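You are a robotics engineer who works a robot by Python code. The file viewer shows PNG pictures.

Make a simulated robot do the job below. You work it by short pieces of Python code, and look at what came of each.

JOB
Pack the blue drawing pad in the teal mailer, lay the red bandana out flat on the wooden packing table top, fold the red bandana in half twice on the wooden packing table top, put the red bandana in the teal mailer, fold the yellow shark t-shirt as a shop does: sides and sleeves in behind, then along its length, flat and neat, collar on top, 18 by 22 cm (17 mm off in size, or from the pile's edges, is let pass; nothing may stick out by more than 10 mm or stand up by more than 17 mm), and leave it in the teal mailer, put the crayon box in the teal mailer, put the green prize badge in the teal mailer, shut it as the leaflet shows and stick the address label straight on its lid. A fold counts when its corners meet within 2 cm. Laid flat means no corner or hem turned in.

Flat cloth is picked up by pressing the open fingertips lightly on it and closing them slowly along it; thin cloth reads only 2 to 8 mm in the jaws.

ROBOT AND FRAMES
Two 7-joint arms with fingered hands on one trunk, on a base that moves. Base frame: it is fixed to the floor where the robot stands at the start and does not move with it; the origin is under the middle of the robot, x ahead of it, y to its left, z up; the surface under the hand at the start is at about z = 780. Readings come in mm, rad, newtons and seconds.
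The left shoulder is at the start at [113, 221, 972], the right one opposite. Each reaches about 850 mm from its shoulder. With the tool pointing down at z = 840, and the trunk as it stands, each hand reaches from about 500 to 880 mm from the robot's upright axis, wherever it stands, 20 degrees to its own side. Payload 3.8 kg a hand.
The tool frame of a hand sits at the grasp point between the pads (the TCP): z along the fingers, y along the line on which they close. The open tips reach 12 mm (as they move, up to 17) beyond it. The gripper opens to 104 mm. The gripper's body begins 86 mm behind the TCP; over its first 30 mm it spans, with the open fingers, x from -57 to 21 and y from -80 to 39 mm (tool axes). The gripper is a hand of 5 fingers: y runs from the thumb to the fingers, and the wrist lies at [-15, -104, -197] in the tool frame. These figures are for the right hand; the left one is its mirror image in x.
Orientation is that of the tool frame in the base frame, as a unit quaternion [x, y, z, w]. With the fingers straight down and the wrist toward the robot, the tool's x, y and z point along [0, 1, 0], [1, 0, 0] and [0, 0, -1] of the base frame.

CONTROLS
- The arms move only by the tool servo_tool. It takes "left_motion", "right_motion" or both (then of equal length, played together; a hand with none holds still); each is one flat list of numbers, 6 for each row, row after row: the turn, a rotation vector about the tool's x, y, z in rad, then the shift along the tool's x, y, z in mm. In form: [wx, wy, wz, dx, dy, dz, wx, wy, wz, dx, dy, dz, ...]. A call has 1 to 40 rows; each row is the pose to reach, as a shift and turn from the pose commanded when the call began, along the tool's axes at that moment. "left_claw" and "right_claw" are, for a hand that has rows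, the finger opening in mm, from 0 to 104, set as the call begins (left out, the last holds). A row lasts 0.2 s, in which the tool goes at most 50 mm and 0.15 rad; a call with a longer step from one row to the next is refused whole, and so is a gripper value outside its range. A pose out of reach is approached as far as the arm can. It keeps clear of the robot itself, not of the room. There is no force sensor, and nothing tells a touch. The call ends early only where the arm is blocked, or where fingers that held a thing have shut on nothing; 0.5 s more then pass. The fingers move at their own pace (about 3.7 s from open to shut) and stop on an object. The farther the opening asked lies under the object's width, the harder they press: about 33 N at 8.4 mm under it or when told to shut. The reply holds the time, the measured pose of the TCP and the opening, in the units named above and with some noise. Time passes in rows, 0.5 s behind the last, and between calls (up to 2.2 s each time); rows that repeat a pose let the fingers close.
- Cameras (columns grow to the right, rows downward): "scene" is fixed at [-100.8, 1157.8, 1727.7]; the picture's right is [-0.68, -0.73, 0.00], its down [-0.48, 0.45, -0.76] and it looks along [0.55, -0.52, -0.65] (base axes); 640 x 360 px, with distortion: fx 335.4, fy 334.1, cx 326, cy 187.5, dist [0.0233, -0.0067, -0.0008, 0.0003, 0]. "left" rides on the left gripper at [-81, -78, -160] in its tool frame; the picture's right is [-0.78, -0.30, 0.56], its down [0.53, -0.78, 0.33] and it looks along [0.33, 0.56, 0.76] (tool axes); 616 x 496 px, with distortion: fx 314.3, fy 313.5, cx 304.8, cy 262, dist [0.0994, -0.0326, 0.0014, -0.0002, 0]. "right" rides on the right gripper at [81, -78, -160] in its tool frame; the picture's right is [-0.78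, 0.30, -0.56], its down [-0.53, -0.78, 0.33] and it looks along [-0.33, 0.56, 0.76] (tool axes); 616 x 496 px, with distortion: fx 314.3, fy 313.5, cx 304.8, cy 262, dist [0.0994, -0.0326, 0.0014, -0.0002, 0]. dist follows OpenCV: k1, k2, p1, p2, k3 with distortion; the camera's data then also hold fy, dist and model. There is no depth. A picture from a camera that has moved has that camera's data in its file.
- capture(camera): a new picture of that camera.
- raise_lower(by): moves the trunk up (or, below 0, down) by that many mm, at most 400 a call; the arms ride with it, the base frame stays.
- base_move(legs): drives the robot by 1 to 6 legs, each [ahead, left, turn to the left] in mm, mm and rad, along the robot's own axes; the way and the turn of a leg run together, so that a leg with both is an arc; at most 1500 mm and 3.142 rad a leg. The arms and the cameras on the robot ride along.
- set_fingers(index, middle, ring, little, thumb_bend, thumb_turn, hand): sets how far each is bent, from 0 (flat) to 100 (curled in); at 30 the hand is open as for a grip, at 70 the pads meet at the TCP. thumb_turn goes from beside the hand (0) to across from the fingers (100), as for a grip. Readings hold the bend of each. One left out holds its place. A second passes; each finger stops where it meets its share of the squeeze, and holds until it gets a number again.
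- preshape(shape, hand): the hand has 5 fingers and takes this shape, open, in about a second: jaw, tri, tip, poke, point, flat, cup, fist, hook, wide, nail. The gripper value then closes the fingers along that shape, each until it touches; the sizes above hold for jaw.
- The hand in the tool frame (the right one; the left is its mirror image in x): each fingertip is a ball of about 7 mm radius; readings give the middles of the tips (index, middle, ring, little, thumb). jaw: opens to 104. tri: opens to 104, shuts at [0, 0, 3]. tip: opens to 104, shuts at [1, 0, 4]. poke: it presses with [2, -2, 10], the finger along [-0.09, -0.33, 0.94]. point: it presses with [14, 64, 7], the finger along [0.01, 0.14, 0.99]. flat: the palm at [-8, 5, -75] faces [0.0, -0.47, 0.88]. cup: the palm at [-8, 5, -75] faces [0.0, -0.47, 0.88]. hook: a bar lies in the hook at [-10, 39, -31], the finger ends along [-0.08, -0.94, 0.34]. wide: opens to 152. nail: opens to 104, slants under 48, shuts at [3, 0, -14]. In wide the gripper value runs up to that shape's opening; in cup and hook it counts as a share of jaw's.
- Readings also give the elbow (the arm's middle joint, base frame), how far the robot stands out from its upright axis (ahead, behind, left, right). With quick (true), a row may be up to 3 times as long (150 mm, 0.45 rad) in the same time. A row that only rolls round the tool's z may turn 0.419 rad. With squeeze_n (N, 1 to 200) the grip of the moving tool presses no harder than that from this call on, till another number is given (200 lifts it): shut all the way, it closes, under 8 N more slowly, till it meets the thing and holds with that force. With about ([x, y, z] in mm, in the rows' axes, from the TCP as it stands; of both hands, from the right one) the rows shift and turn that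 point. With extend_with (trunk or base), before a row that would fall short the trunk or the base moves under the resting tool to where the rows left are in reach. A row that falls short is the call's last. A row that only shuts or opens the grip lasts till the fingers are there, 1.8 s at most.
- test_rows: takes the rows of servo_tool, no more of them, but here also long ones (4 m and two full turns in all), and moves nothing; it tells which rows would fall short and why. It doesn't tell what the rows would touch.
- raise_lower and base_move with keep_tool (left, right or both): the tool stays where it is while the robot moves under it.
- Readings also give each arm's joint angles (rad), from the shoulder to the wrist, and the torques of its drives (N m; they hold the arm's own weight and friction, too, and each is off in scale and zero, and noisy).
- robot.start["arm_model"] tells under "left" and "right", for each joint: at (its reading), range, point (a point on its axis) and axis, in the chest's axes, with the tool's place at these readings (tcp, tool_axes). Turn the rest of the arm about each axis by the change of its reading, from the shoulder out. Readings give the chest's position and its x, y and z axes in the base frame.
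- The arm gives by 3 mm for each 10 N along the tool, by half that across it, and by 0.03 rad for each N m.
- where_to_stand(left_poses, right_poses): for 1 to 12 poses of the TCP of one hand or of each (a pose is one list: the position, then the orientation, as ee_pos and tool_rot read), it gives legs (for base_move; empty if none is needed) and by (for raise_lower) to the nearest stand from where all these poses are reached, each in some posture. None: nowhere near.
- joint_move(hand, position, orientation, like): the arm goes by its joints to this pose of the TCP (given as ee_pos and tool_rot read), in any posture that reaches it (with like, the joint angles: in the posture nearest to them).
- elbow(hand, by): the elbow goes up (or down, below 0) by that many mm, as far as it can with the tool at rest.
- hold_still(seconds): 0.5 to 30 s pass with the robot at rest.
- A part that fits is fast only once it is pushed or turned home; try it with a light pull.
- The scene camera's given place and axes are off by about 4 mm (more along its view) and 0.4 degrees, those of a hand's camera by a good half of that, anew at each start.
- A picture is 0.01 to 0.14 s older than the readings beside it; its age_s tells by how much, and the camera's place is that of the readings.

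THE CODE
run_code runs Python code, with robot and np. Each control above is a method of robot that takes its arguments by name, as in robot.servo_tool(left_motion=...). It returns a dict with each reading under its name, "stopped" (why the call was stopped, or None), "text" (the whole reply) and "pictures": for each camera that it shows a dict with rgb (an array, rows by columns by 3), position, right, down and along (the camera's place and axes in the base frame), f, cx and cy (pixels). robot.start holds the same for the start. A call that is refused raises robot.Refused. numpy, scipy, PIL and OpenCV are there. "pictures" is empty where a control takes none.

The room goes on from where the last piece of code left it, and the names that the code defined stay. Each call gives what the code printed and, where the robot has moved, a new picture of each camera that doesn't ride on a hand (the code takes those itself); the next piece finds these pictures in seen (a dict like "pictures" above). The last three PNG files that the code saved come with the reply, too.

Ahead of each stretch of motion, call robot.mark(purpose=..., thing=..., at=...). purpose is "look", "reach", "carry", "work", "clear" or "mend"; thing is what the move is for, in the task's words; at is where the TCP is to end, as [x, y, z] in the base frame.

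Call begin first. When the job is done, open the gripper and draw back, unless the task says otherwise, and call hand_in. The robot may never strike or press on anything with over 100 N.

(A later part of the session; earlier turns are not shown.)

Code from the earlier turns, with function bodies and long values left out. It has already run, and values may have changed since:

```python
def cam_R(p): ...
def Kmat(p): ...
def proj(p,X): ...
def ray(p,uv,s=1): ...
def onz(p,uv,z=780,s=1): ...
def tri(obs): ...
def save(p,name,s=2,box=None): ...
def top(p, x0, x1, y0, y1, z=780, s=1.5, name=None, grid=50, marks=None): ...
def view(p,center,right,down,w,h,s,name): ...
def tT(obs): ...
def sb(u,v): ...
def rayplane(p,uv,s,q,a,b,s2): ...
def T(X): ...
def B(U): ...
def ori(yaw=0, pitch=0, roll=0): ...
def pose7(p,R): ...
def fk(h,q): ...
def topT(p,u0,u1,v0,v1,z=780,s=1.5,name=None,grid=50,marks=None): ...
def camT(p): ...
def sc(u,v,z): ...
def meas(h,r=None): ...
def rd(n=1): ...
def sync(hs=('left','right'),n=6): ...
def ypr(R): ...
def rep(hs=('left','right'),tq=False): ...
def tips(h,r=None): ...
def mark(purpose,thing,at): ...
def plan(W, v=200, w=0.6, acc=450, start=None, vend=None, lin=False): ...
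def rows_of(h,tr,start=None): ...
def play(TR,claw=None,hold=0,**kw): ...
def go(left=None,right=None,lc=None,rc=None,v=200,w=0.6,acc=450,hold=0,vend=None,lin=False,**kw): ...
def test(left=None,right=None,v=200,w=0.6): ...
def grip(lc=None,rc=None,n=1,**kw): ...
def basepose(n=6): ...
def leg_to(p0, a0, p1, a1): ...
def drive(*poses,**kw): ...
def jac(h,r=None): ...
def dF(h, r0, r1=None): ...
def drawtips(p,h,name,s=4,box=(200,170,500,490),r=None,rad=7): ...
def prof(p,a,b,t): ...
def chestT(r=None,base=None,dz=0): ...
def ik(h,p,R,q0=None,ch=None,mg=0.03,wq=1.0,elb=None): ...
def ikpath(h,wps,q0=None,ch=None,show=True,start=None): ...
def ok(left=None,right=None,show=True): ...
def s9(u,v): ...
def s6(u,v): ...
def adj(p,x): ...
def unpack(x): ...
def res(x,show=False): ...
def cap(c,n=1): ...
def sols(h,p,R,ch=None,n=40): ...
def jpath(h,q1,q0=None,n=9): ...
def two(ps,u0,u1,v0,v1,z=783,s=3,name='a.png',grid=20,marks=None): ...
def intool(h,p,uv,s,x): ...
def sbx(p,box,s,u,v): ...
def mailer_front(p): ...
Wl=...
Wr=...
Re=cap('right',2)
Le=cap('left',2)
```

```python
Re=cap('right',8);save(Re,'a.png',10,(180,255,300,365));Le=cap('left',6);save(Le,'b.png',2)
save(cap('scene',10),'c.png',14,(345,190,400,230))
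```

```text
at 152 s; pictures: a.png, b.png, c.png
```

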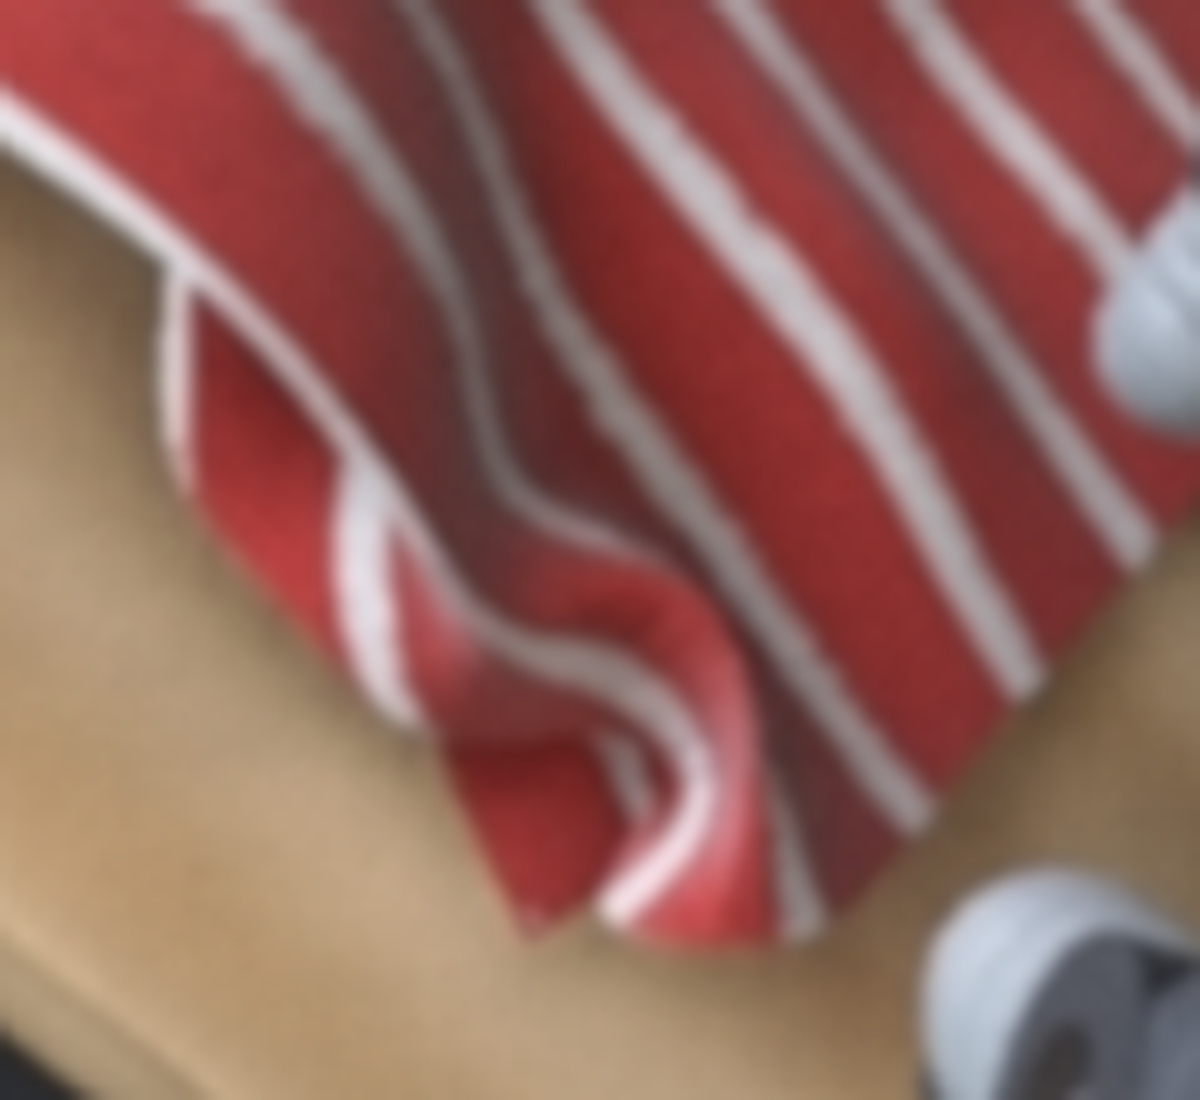

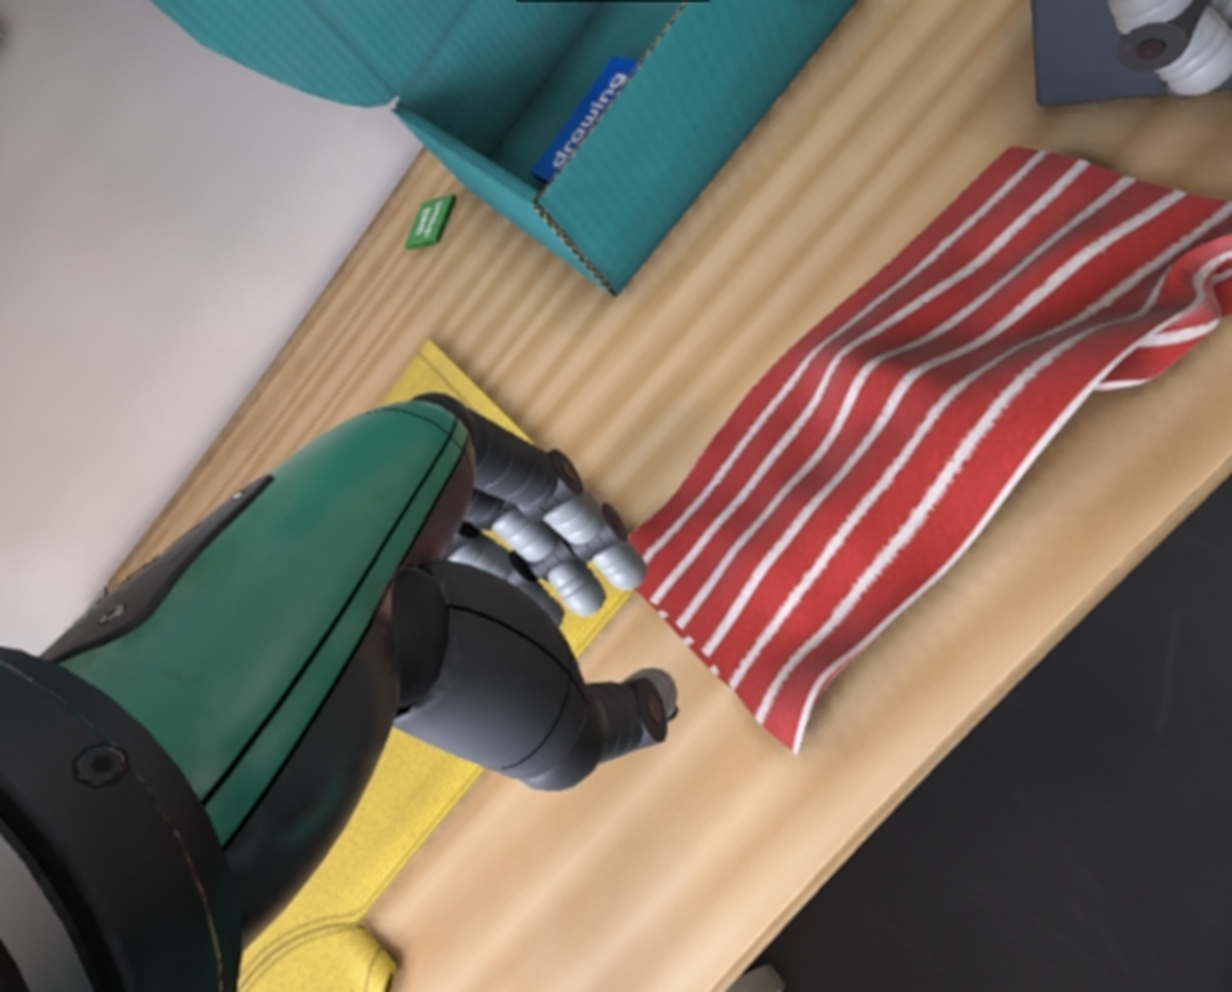

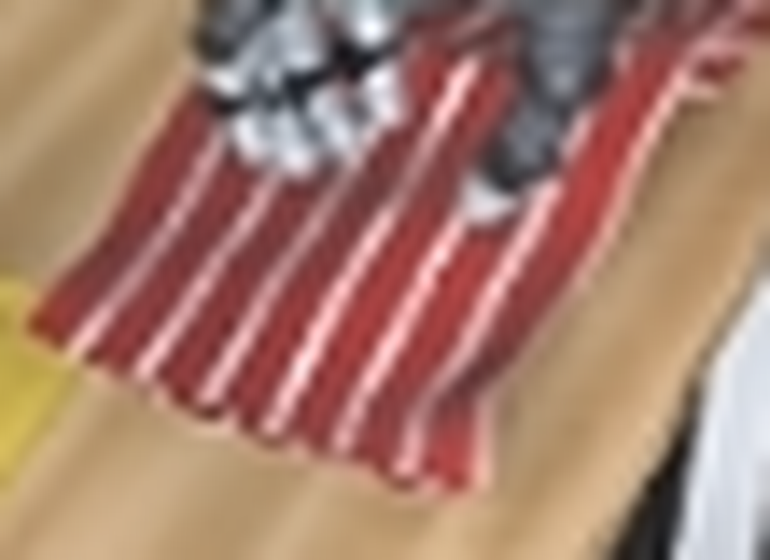

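```python
Re0=Re
Wr=[([505,46,830],ori(14,-2,0))]
print(ok(right=Wr+[([505,46,802],None),([445,22,797],ori(25,-10,0))]))
mark('mend','red bandana',Wr[0][0])
go(right=Wr,v=90,rc=28);rep(['right'])
Re=cap('right',6);save(Re,'a.png',6,(200,240,380,420));two([Re0,Re],470,570,0,130,z=800,s=6,name='b.png',grid=10,marks=list(tips('right')))
```

```text
True
t=153.9 stop=None base [ 23.1 112. ] -0.5 chest z 986.0
  right [506.3  45.8 832.1] err [ 1.3 -0.2  2.1] ypr [14.2 -2.7 -0.2] dR 0.7 gap 27.0 elbow [ 336.5 -310.2 1055.1]
at 154 s; pictures: scene, a.png, t.png, b.png
```

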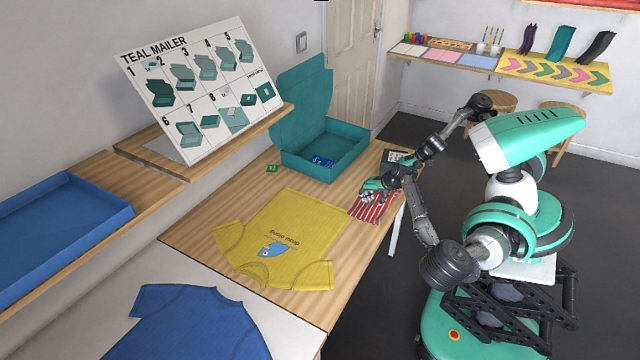

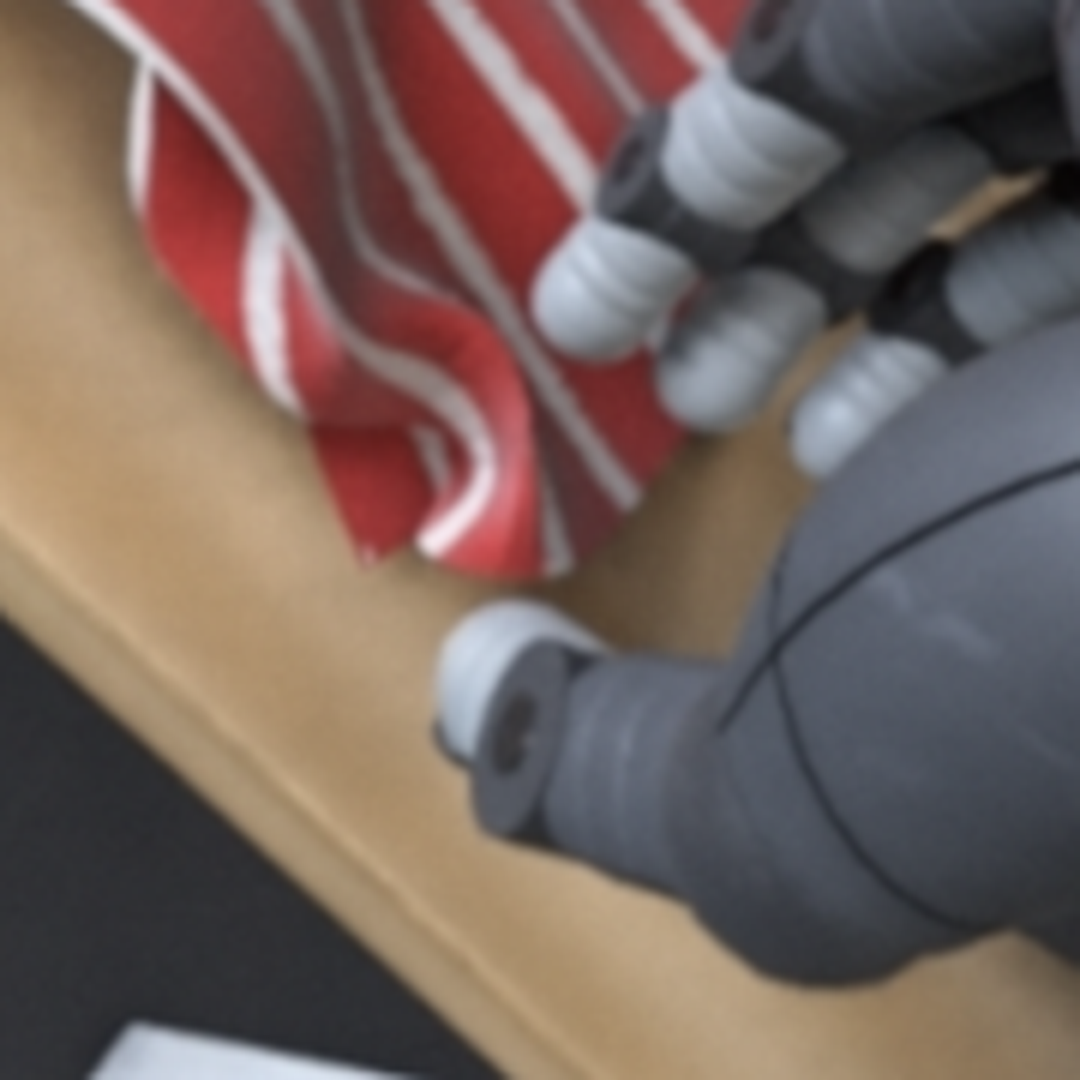

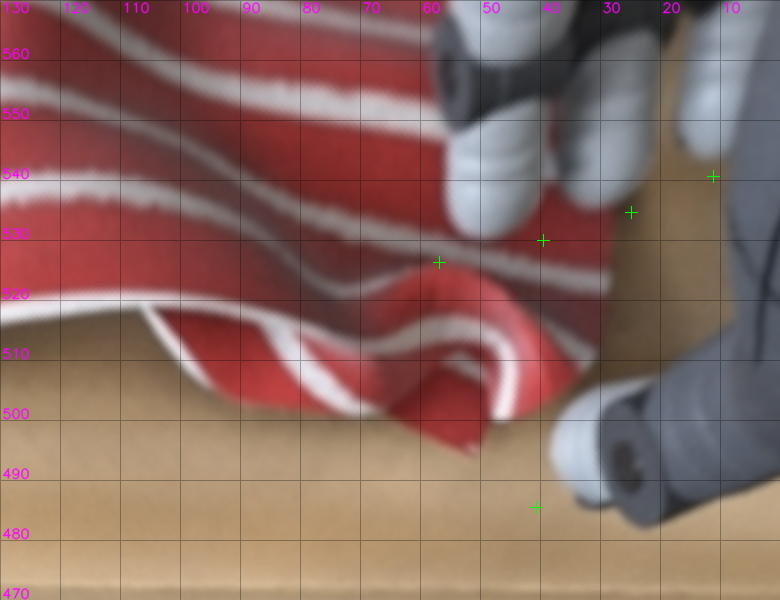

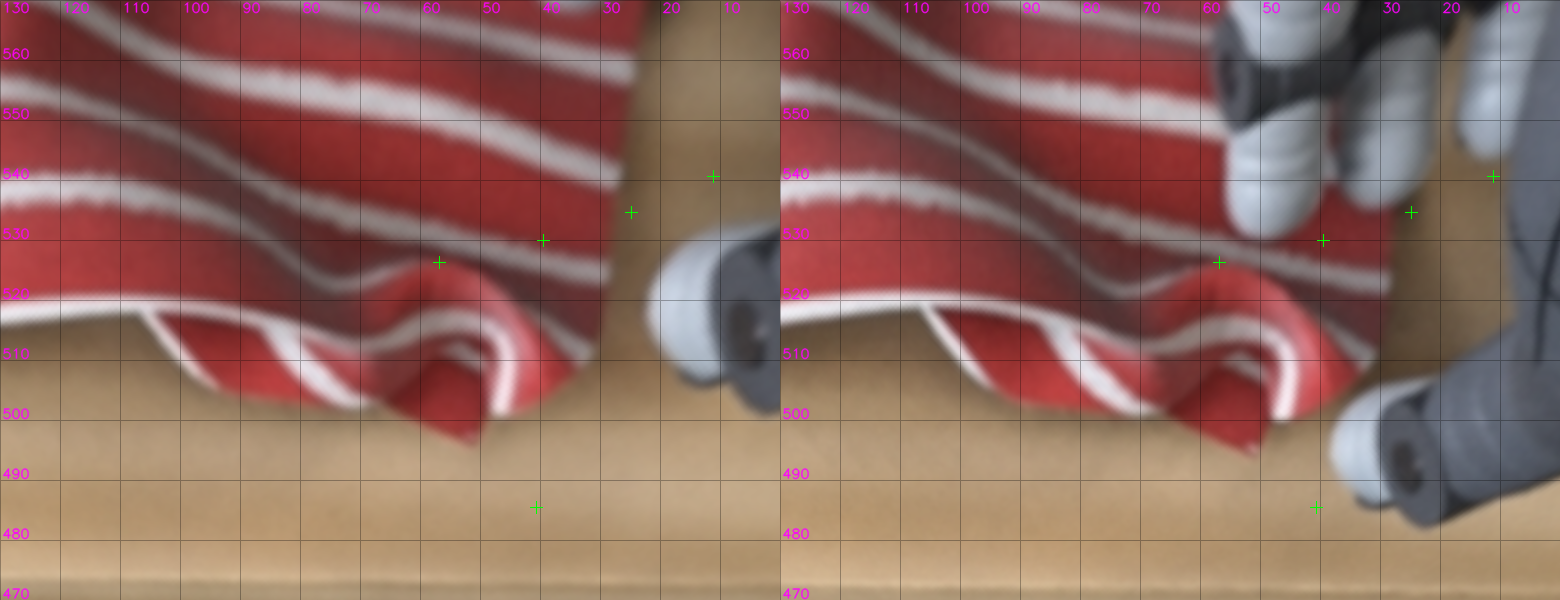

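```python
import os
ps=cap('scene',6);pl=cap('left',4);pr=cap('right',4)
save(ps,'s.png',2);save(pl,'l.png',2);save(pr,'r.png',2)
rep(tq=True)
```

```text
t=153.9 stop=None base [ 23.1 112. ] -0.5 chest z 986.0
  left [535.  269.4 892.1] err [ 0.  -0.6  2.1] ypr [-20.1   0.2   0. ] dR 0.2 gap 26.6 elbow [ 245.1  584.  1076.1]
     q [-0.33, 2.02, 1.03, 2.24, 1.57, -1.08, 0.77] tq [9.71, 3.71, 6.3, -2.96, -0.53, 0.61, 0.03] bend [60.0, 60.0, 60.0, 60.0, 60.0, 100.0]
  right [506.3  45.8 832.1] err [ 1.3 -0.2  2.1] ypr [14.2 -2.7 -0.2] dR 0.7 gap 27.0 elbow [ 336.5 -310.2 1055.1]
     q [2.37, 0.84, -1.77, 2.29, -1.85, 1.27, -1.86] tq [10.91, -1.51, 7.38, -1.11, -0.62, 0.05, 0.11] bend [59.0, 59.0, 59.0, 59.0, 59.0, 100.0]
at 154 s; pictures: s.png, l.png, r.png
```

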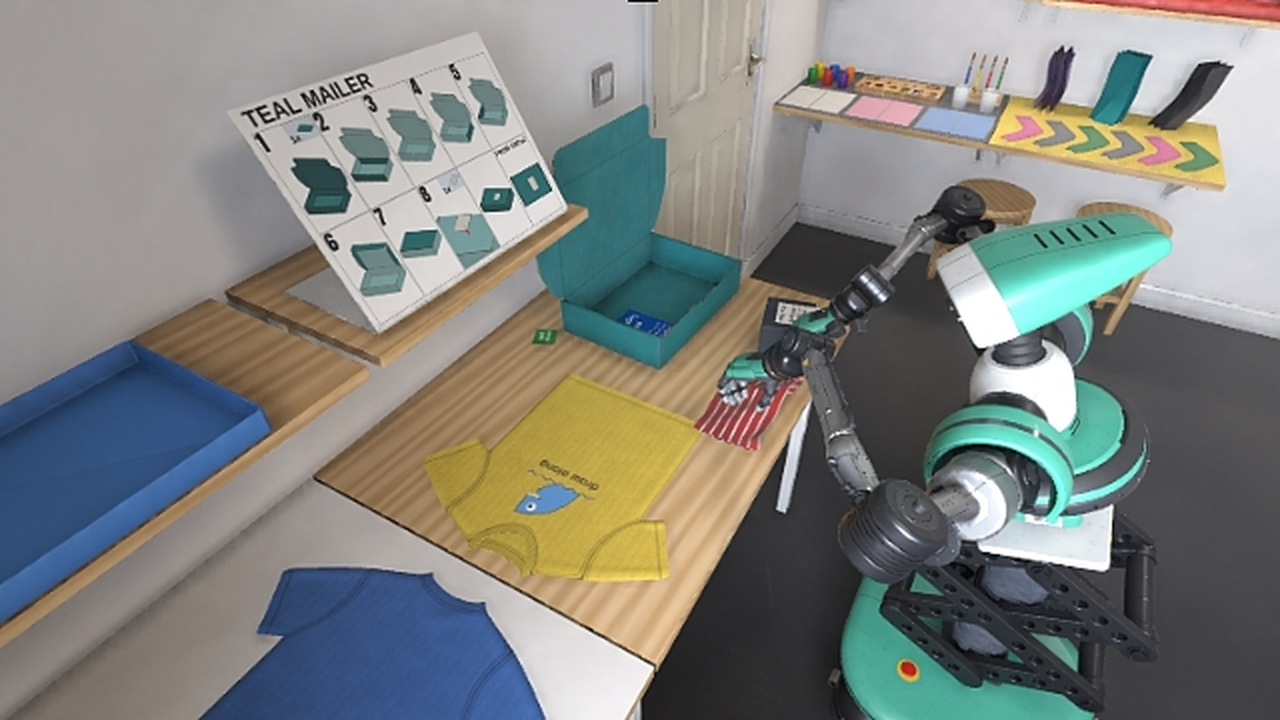

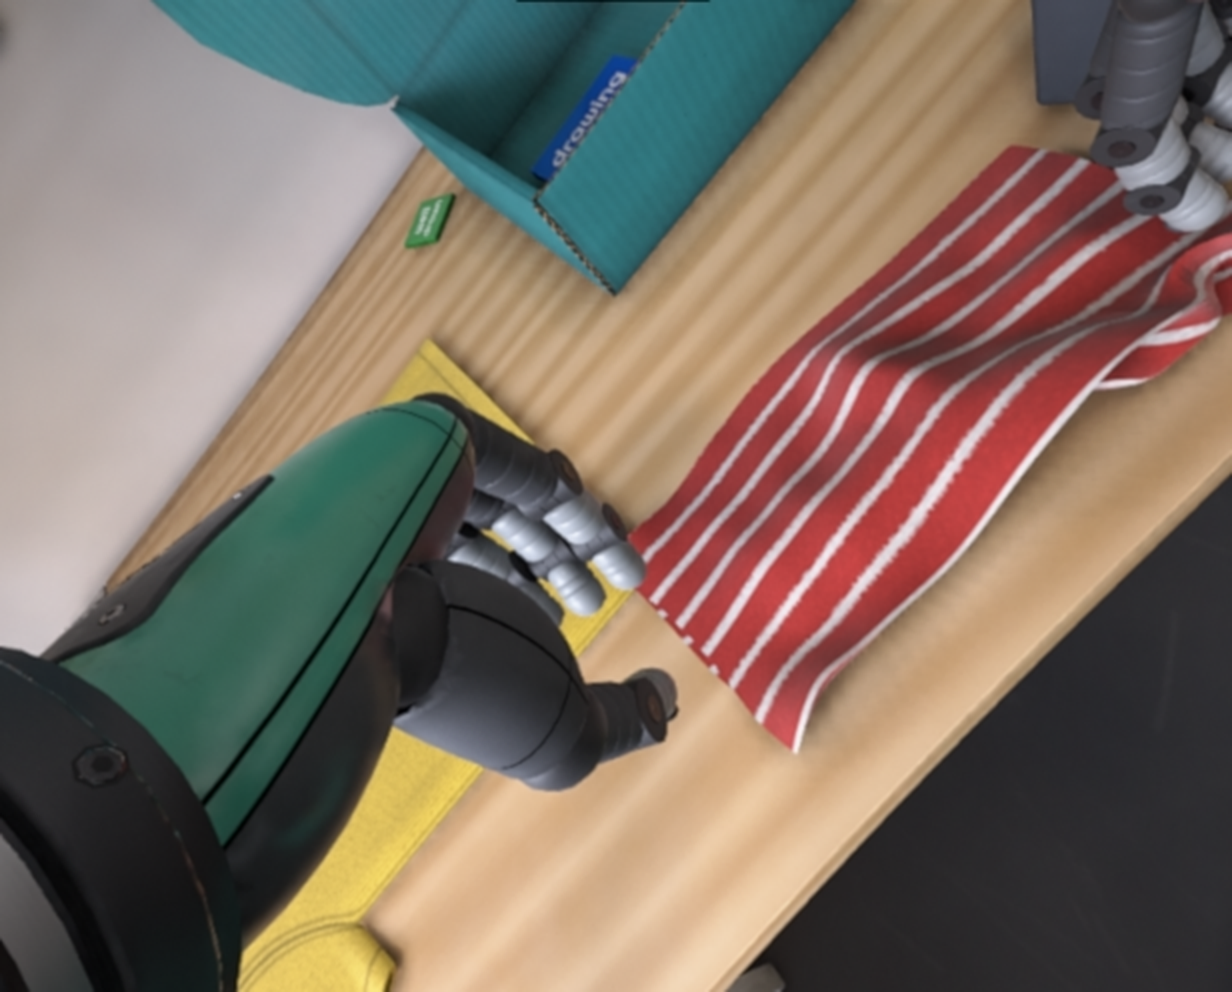

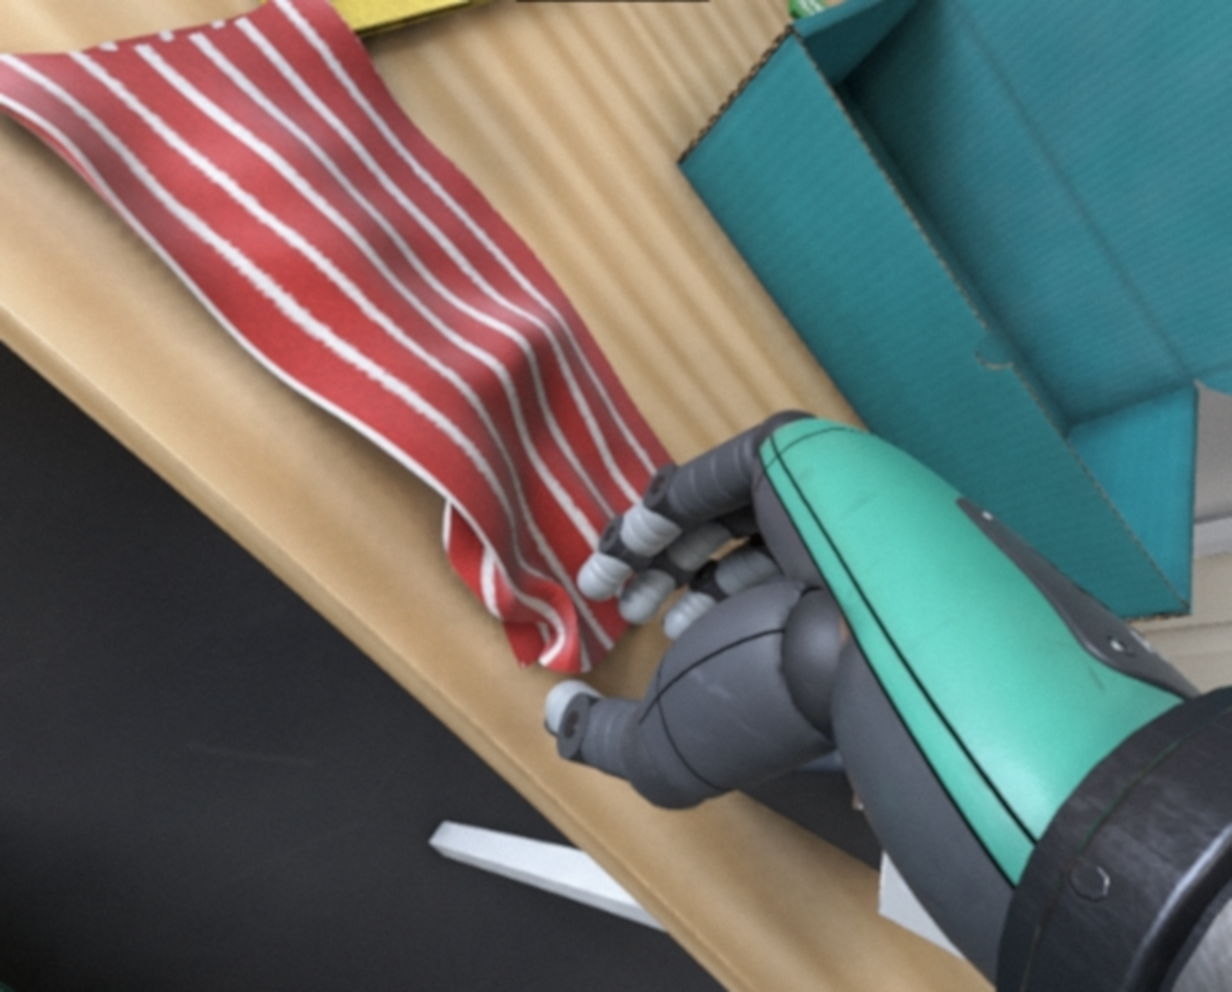

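```python
save(pr,'r.png',7,(200,215,350,365));save(pl,'l.png',7,(480,60,616,215))
two([pl,pr],440,700,-20,310,782,2.2,'t.png',50,[])
print(tips('right'))
import inspect
print([n for n in ['two','tT','sbx','drawtips','intool','sols','jpath'] if n in globals()])
```

```text
[[526.2  56.8 827.3]
 [529.9  39.4 826.9]
 [534.6  24.8 831.5]
 [540.5  11.1 843.8]
 [485.4  40.5 830.3]]
['two', 'tT', 'sbx', 'drawtips', 'intool', 'sols', 'jpath']
at 154 s; pictures: l.png, t.png, t.png
```

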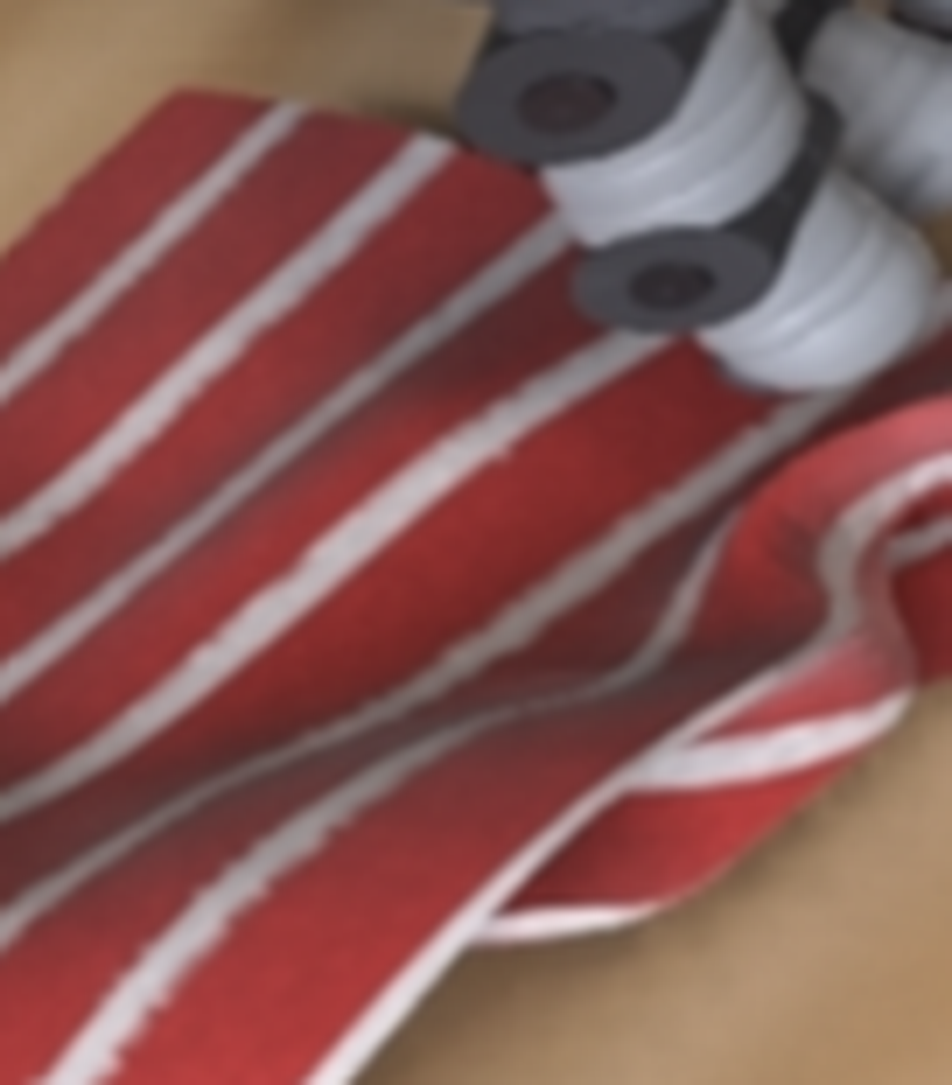

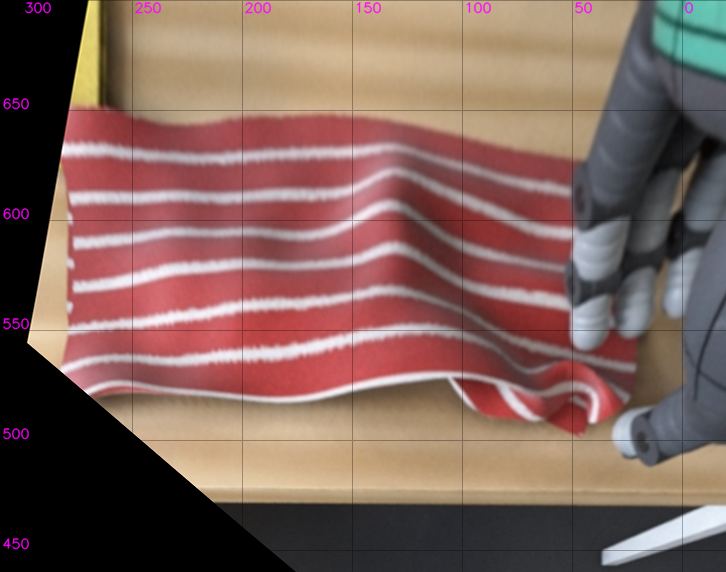

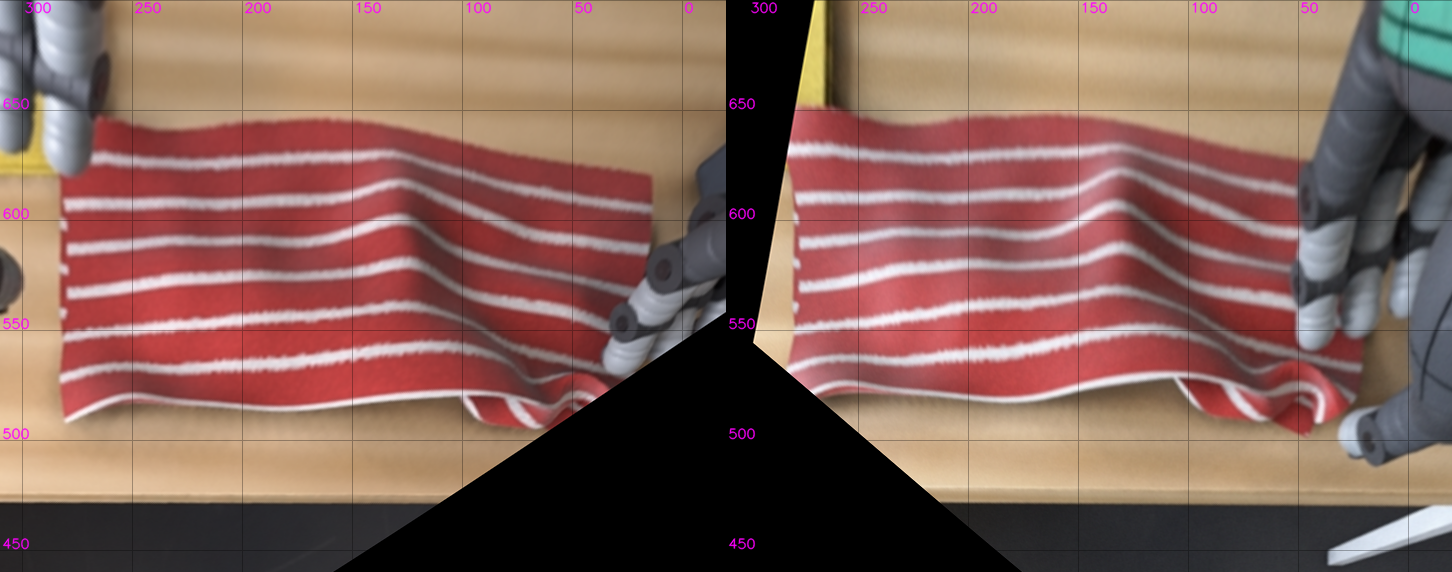

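```python
save(pr,'a.png',9,(205,235,325,350))
```

```text
at 154 s; pictures: a.png
```

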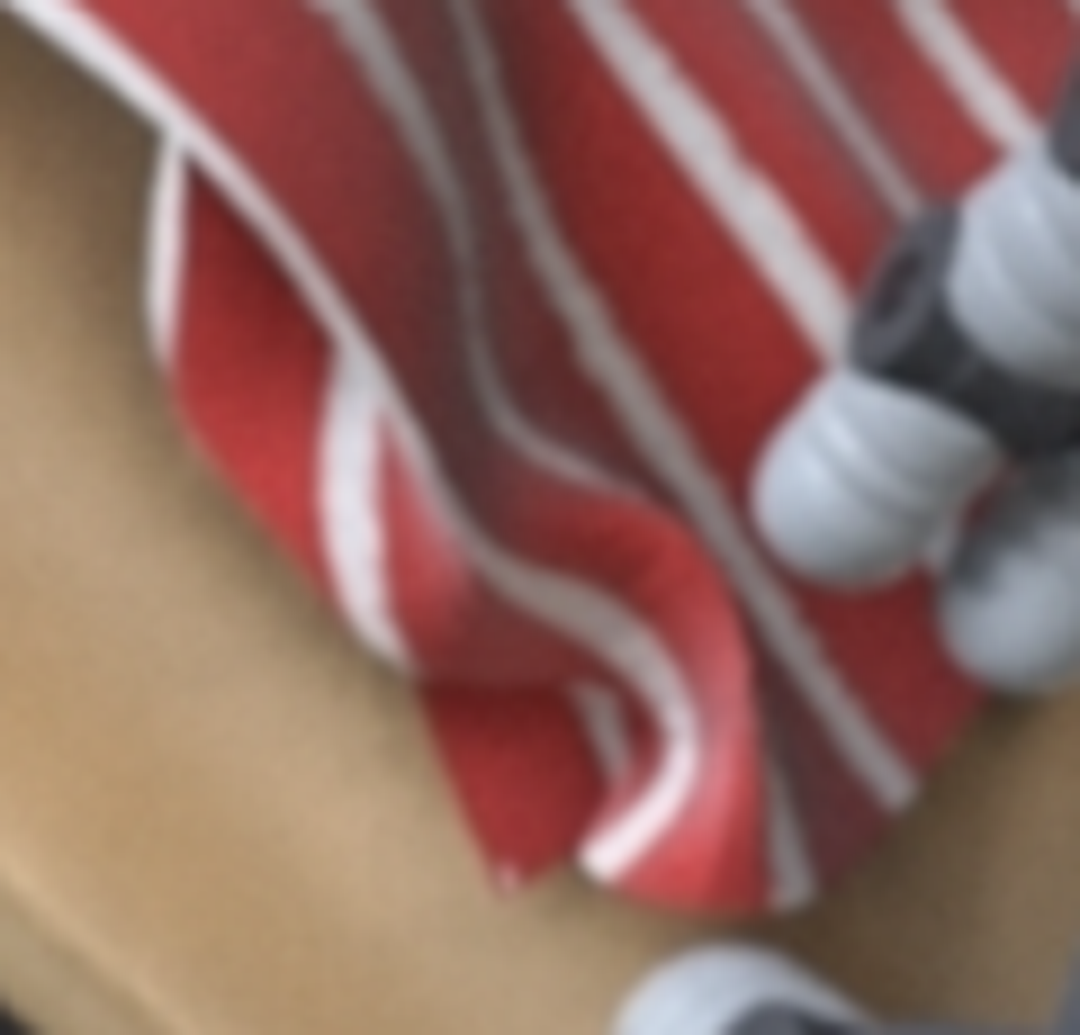

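```python
mark('mend','red bandana',(508,46,801))
W=[((508,46,801),ori(16,-2,0))]
if ok(right=W):
    go(right=W,v=90)
    pr0=cap('right',3)
    grip(rc=0,n=1,squeeze_n=25)
rep(['right'],tq=True)
pr=cap('right',3);pl=cap('left',3)
save(pr0,'a.png',5,(200,200,400,400));save(pr,'r.png',5,(200,200,400,400));save(pl,'l.png',6,(460,40,616,215))
```

```text
t=157.0 stop=None base [ 23.1 112. ] -0.5 chest z 986.3
  right [509.2  45.7 803. ] err [ 1.2 -0.3  2. ] ypr [15.7 -2.8 -0.3] dR 0.9 gap 0.0 elbow [ 340.7 -310.4 1043.8]
     q [2.32, 0.84, -1.82, 2.3, -1.94, 1.22, -1.86] tq [10.21, -0.94, 7.23, -0.38, -0.58, -0.03, 0.12] bend [70.0, 72.0, 72.0, 72.0, 70.0, 100.0]
at 157 s; pictures: scene, a.png, r.png, l.png
```

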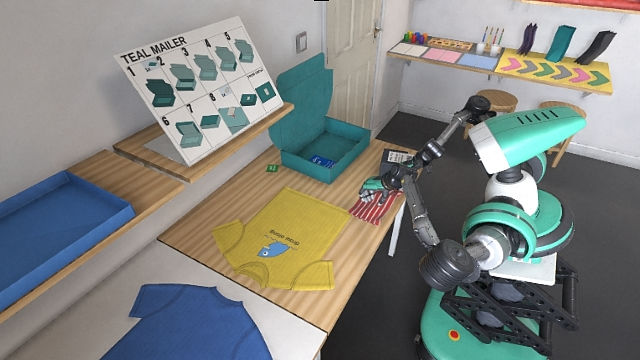

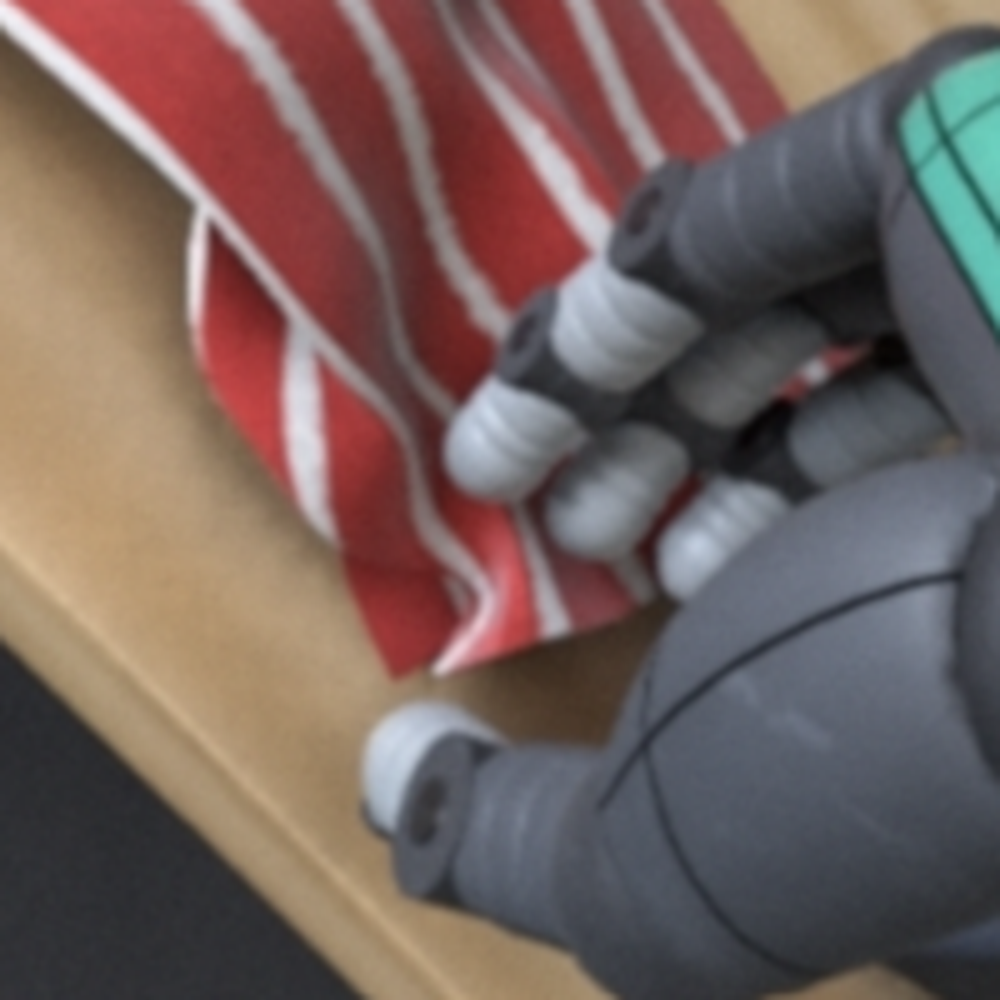

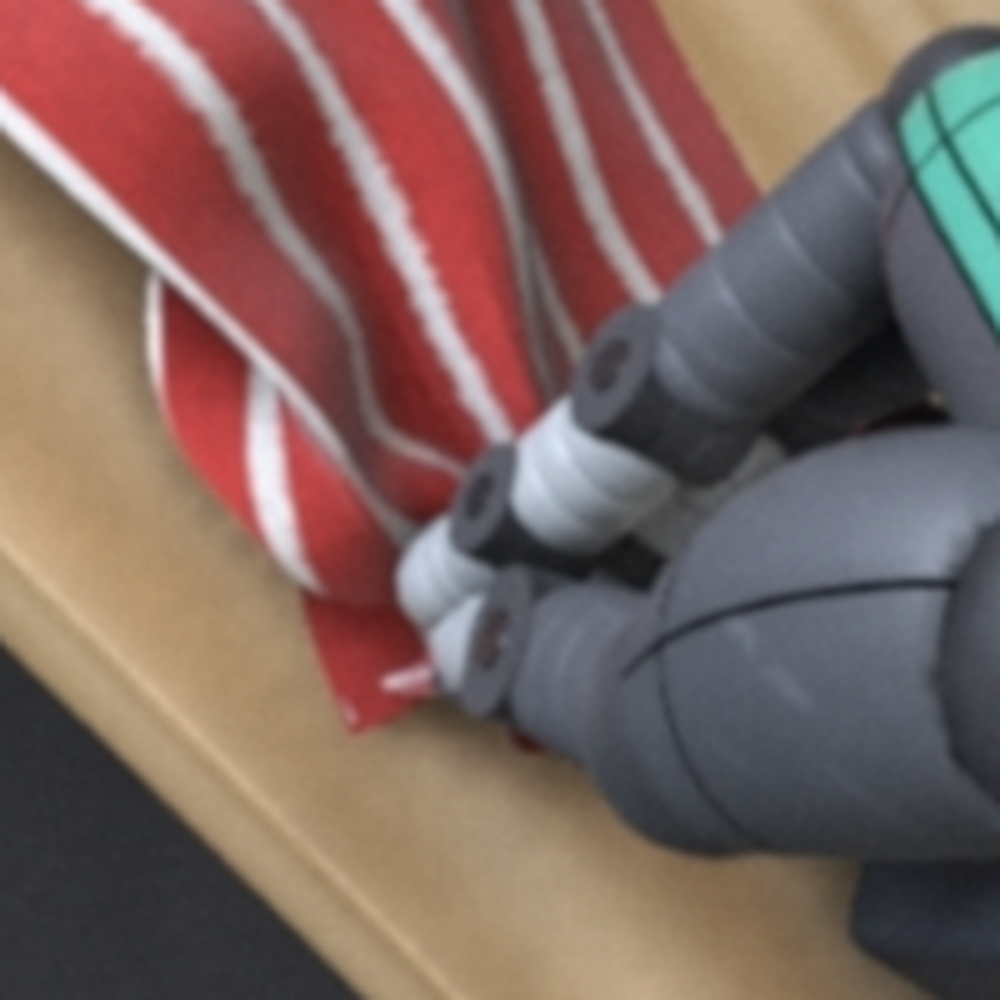

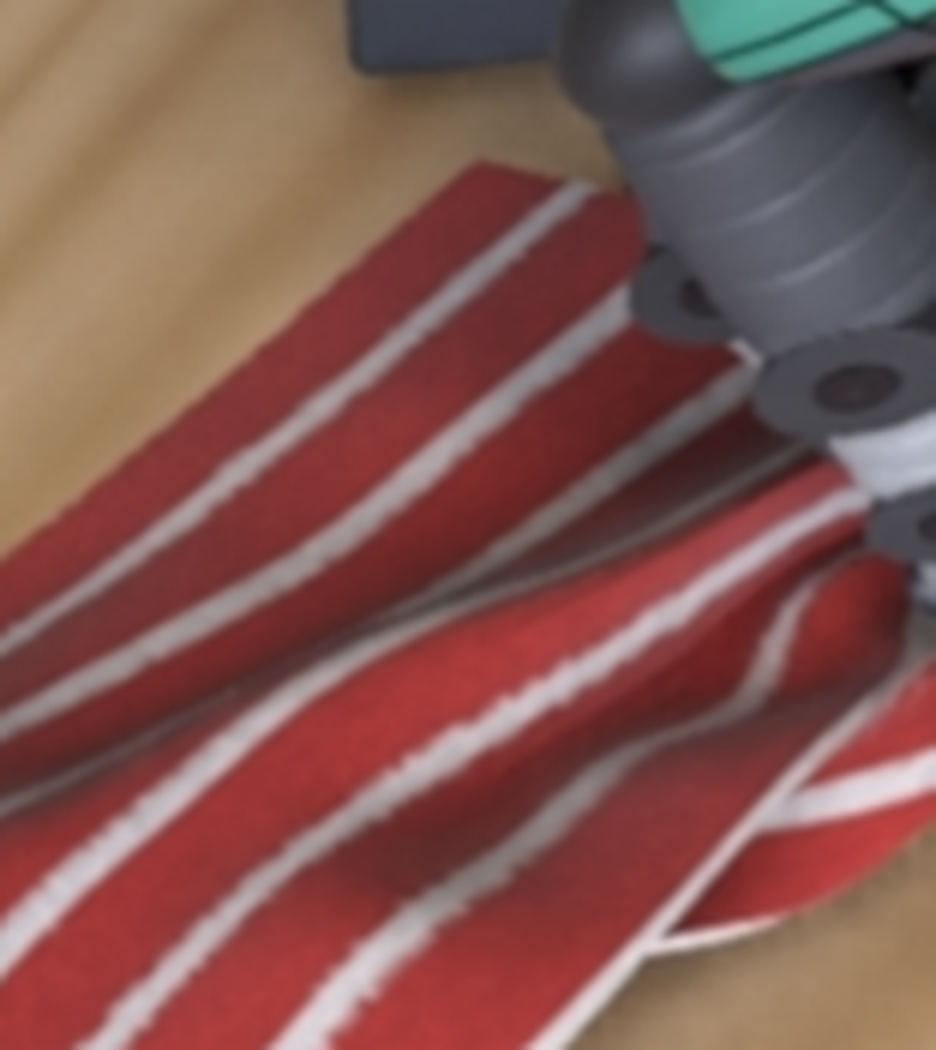

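```python
mark('mend','red bandana',(460,20,802))
W=[((490,34,808),ori(20,-5,0)),((460,20,802),ori(24,-9,0))]
if ok(right=W): go(right=W,v=80)
rep(['right'],tq=True)
pr=cap('right',3);pl=cap('left',3)
save(pr,'r.png',2);save(pl,'l.png',2)
two([pl,pr],420,700,-30,310,782,2.2,'t.png',50,[])
```

```text
t=158.7 stop=None base [ 23.1 112. ] -0.5 chest z 986.3
  right [460.6  19.4 804.5] err [ 0.6 -0.6  2.5] ypr [23.7 -9.6 -0. ] dR 0.6 gap 0.0 elbow [ 311.8 -338.9 1037.2]
     q [2.34, 0.98, -1.79, 2.4, -1.76, 1.23, -2.09] tq [9.31, -1.4, 6.84, -1.07, -0.38, -0.1, 0.03] bend [70.0, 71.0, 71.0, 71.0, 72.0, 100.0]
at 159 s; pictures: scene, l.png, t.png, t.png
```

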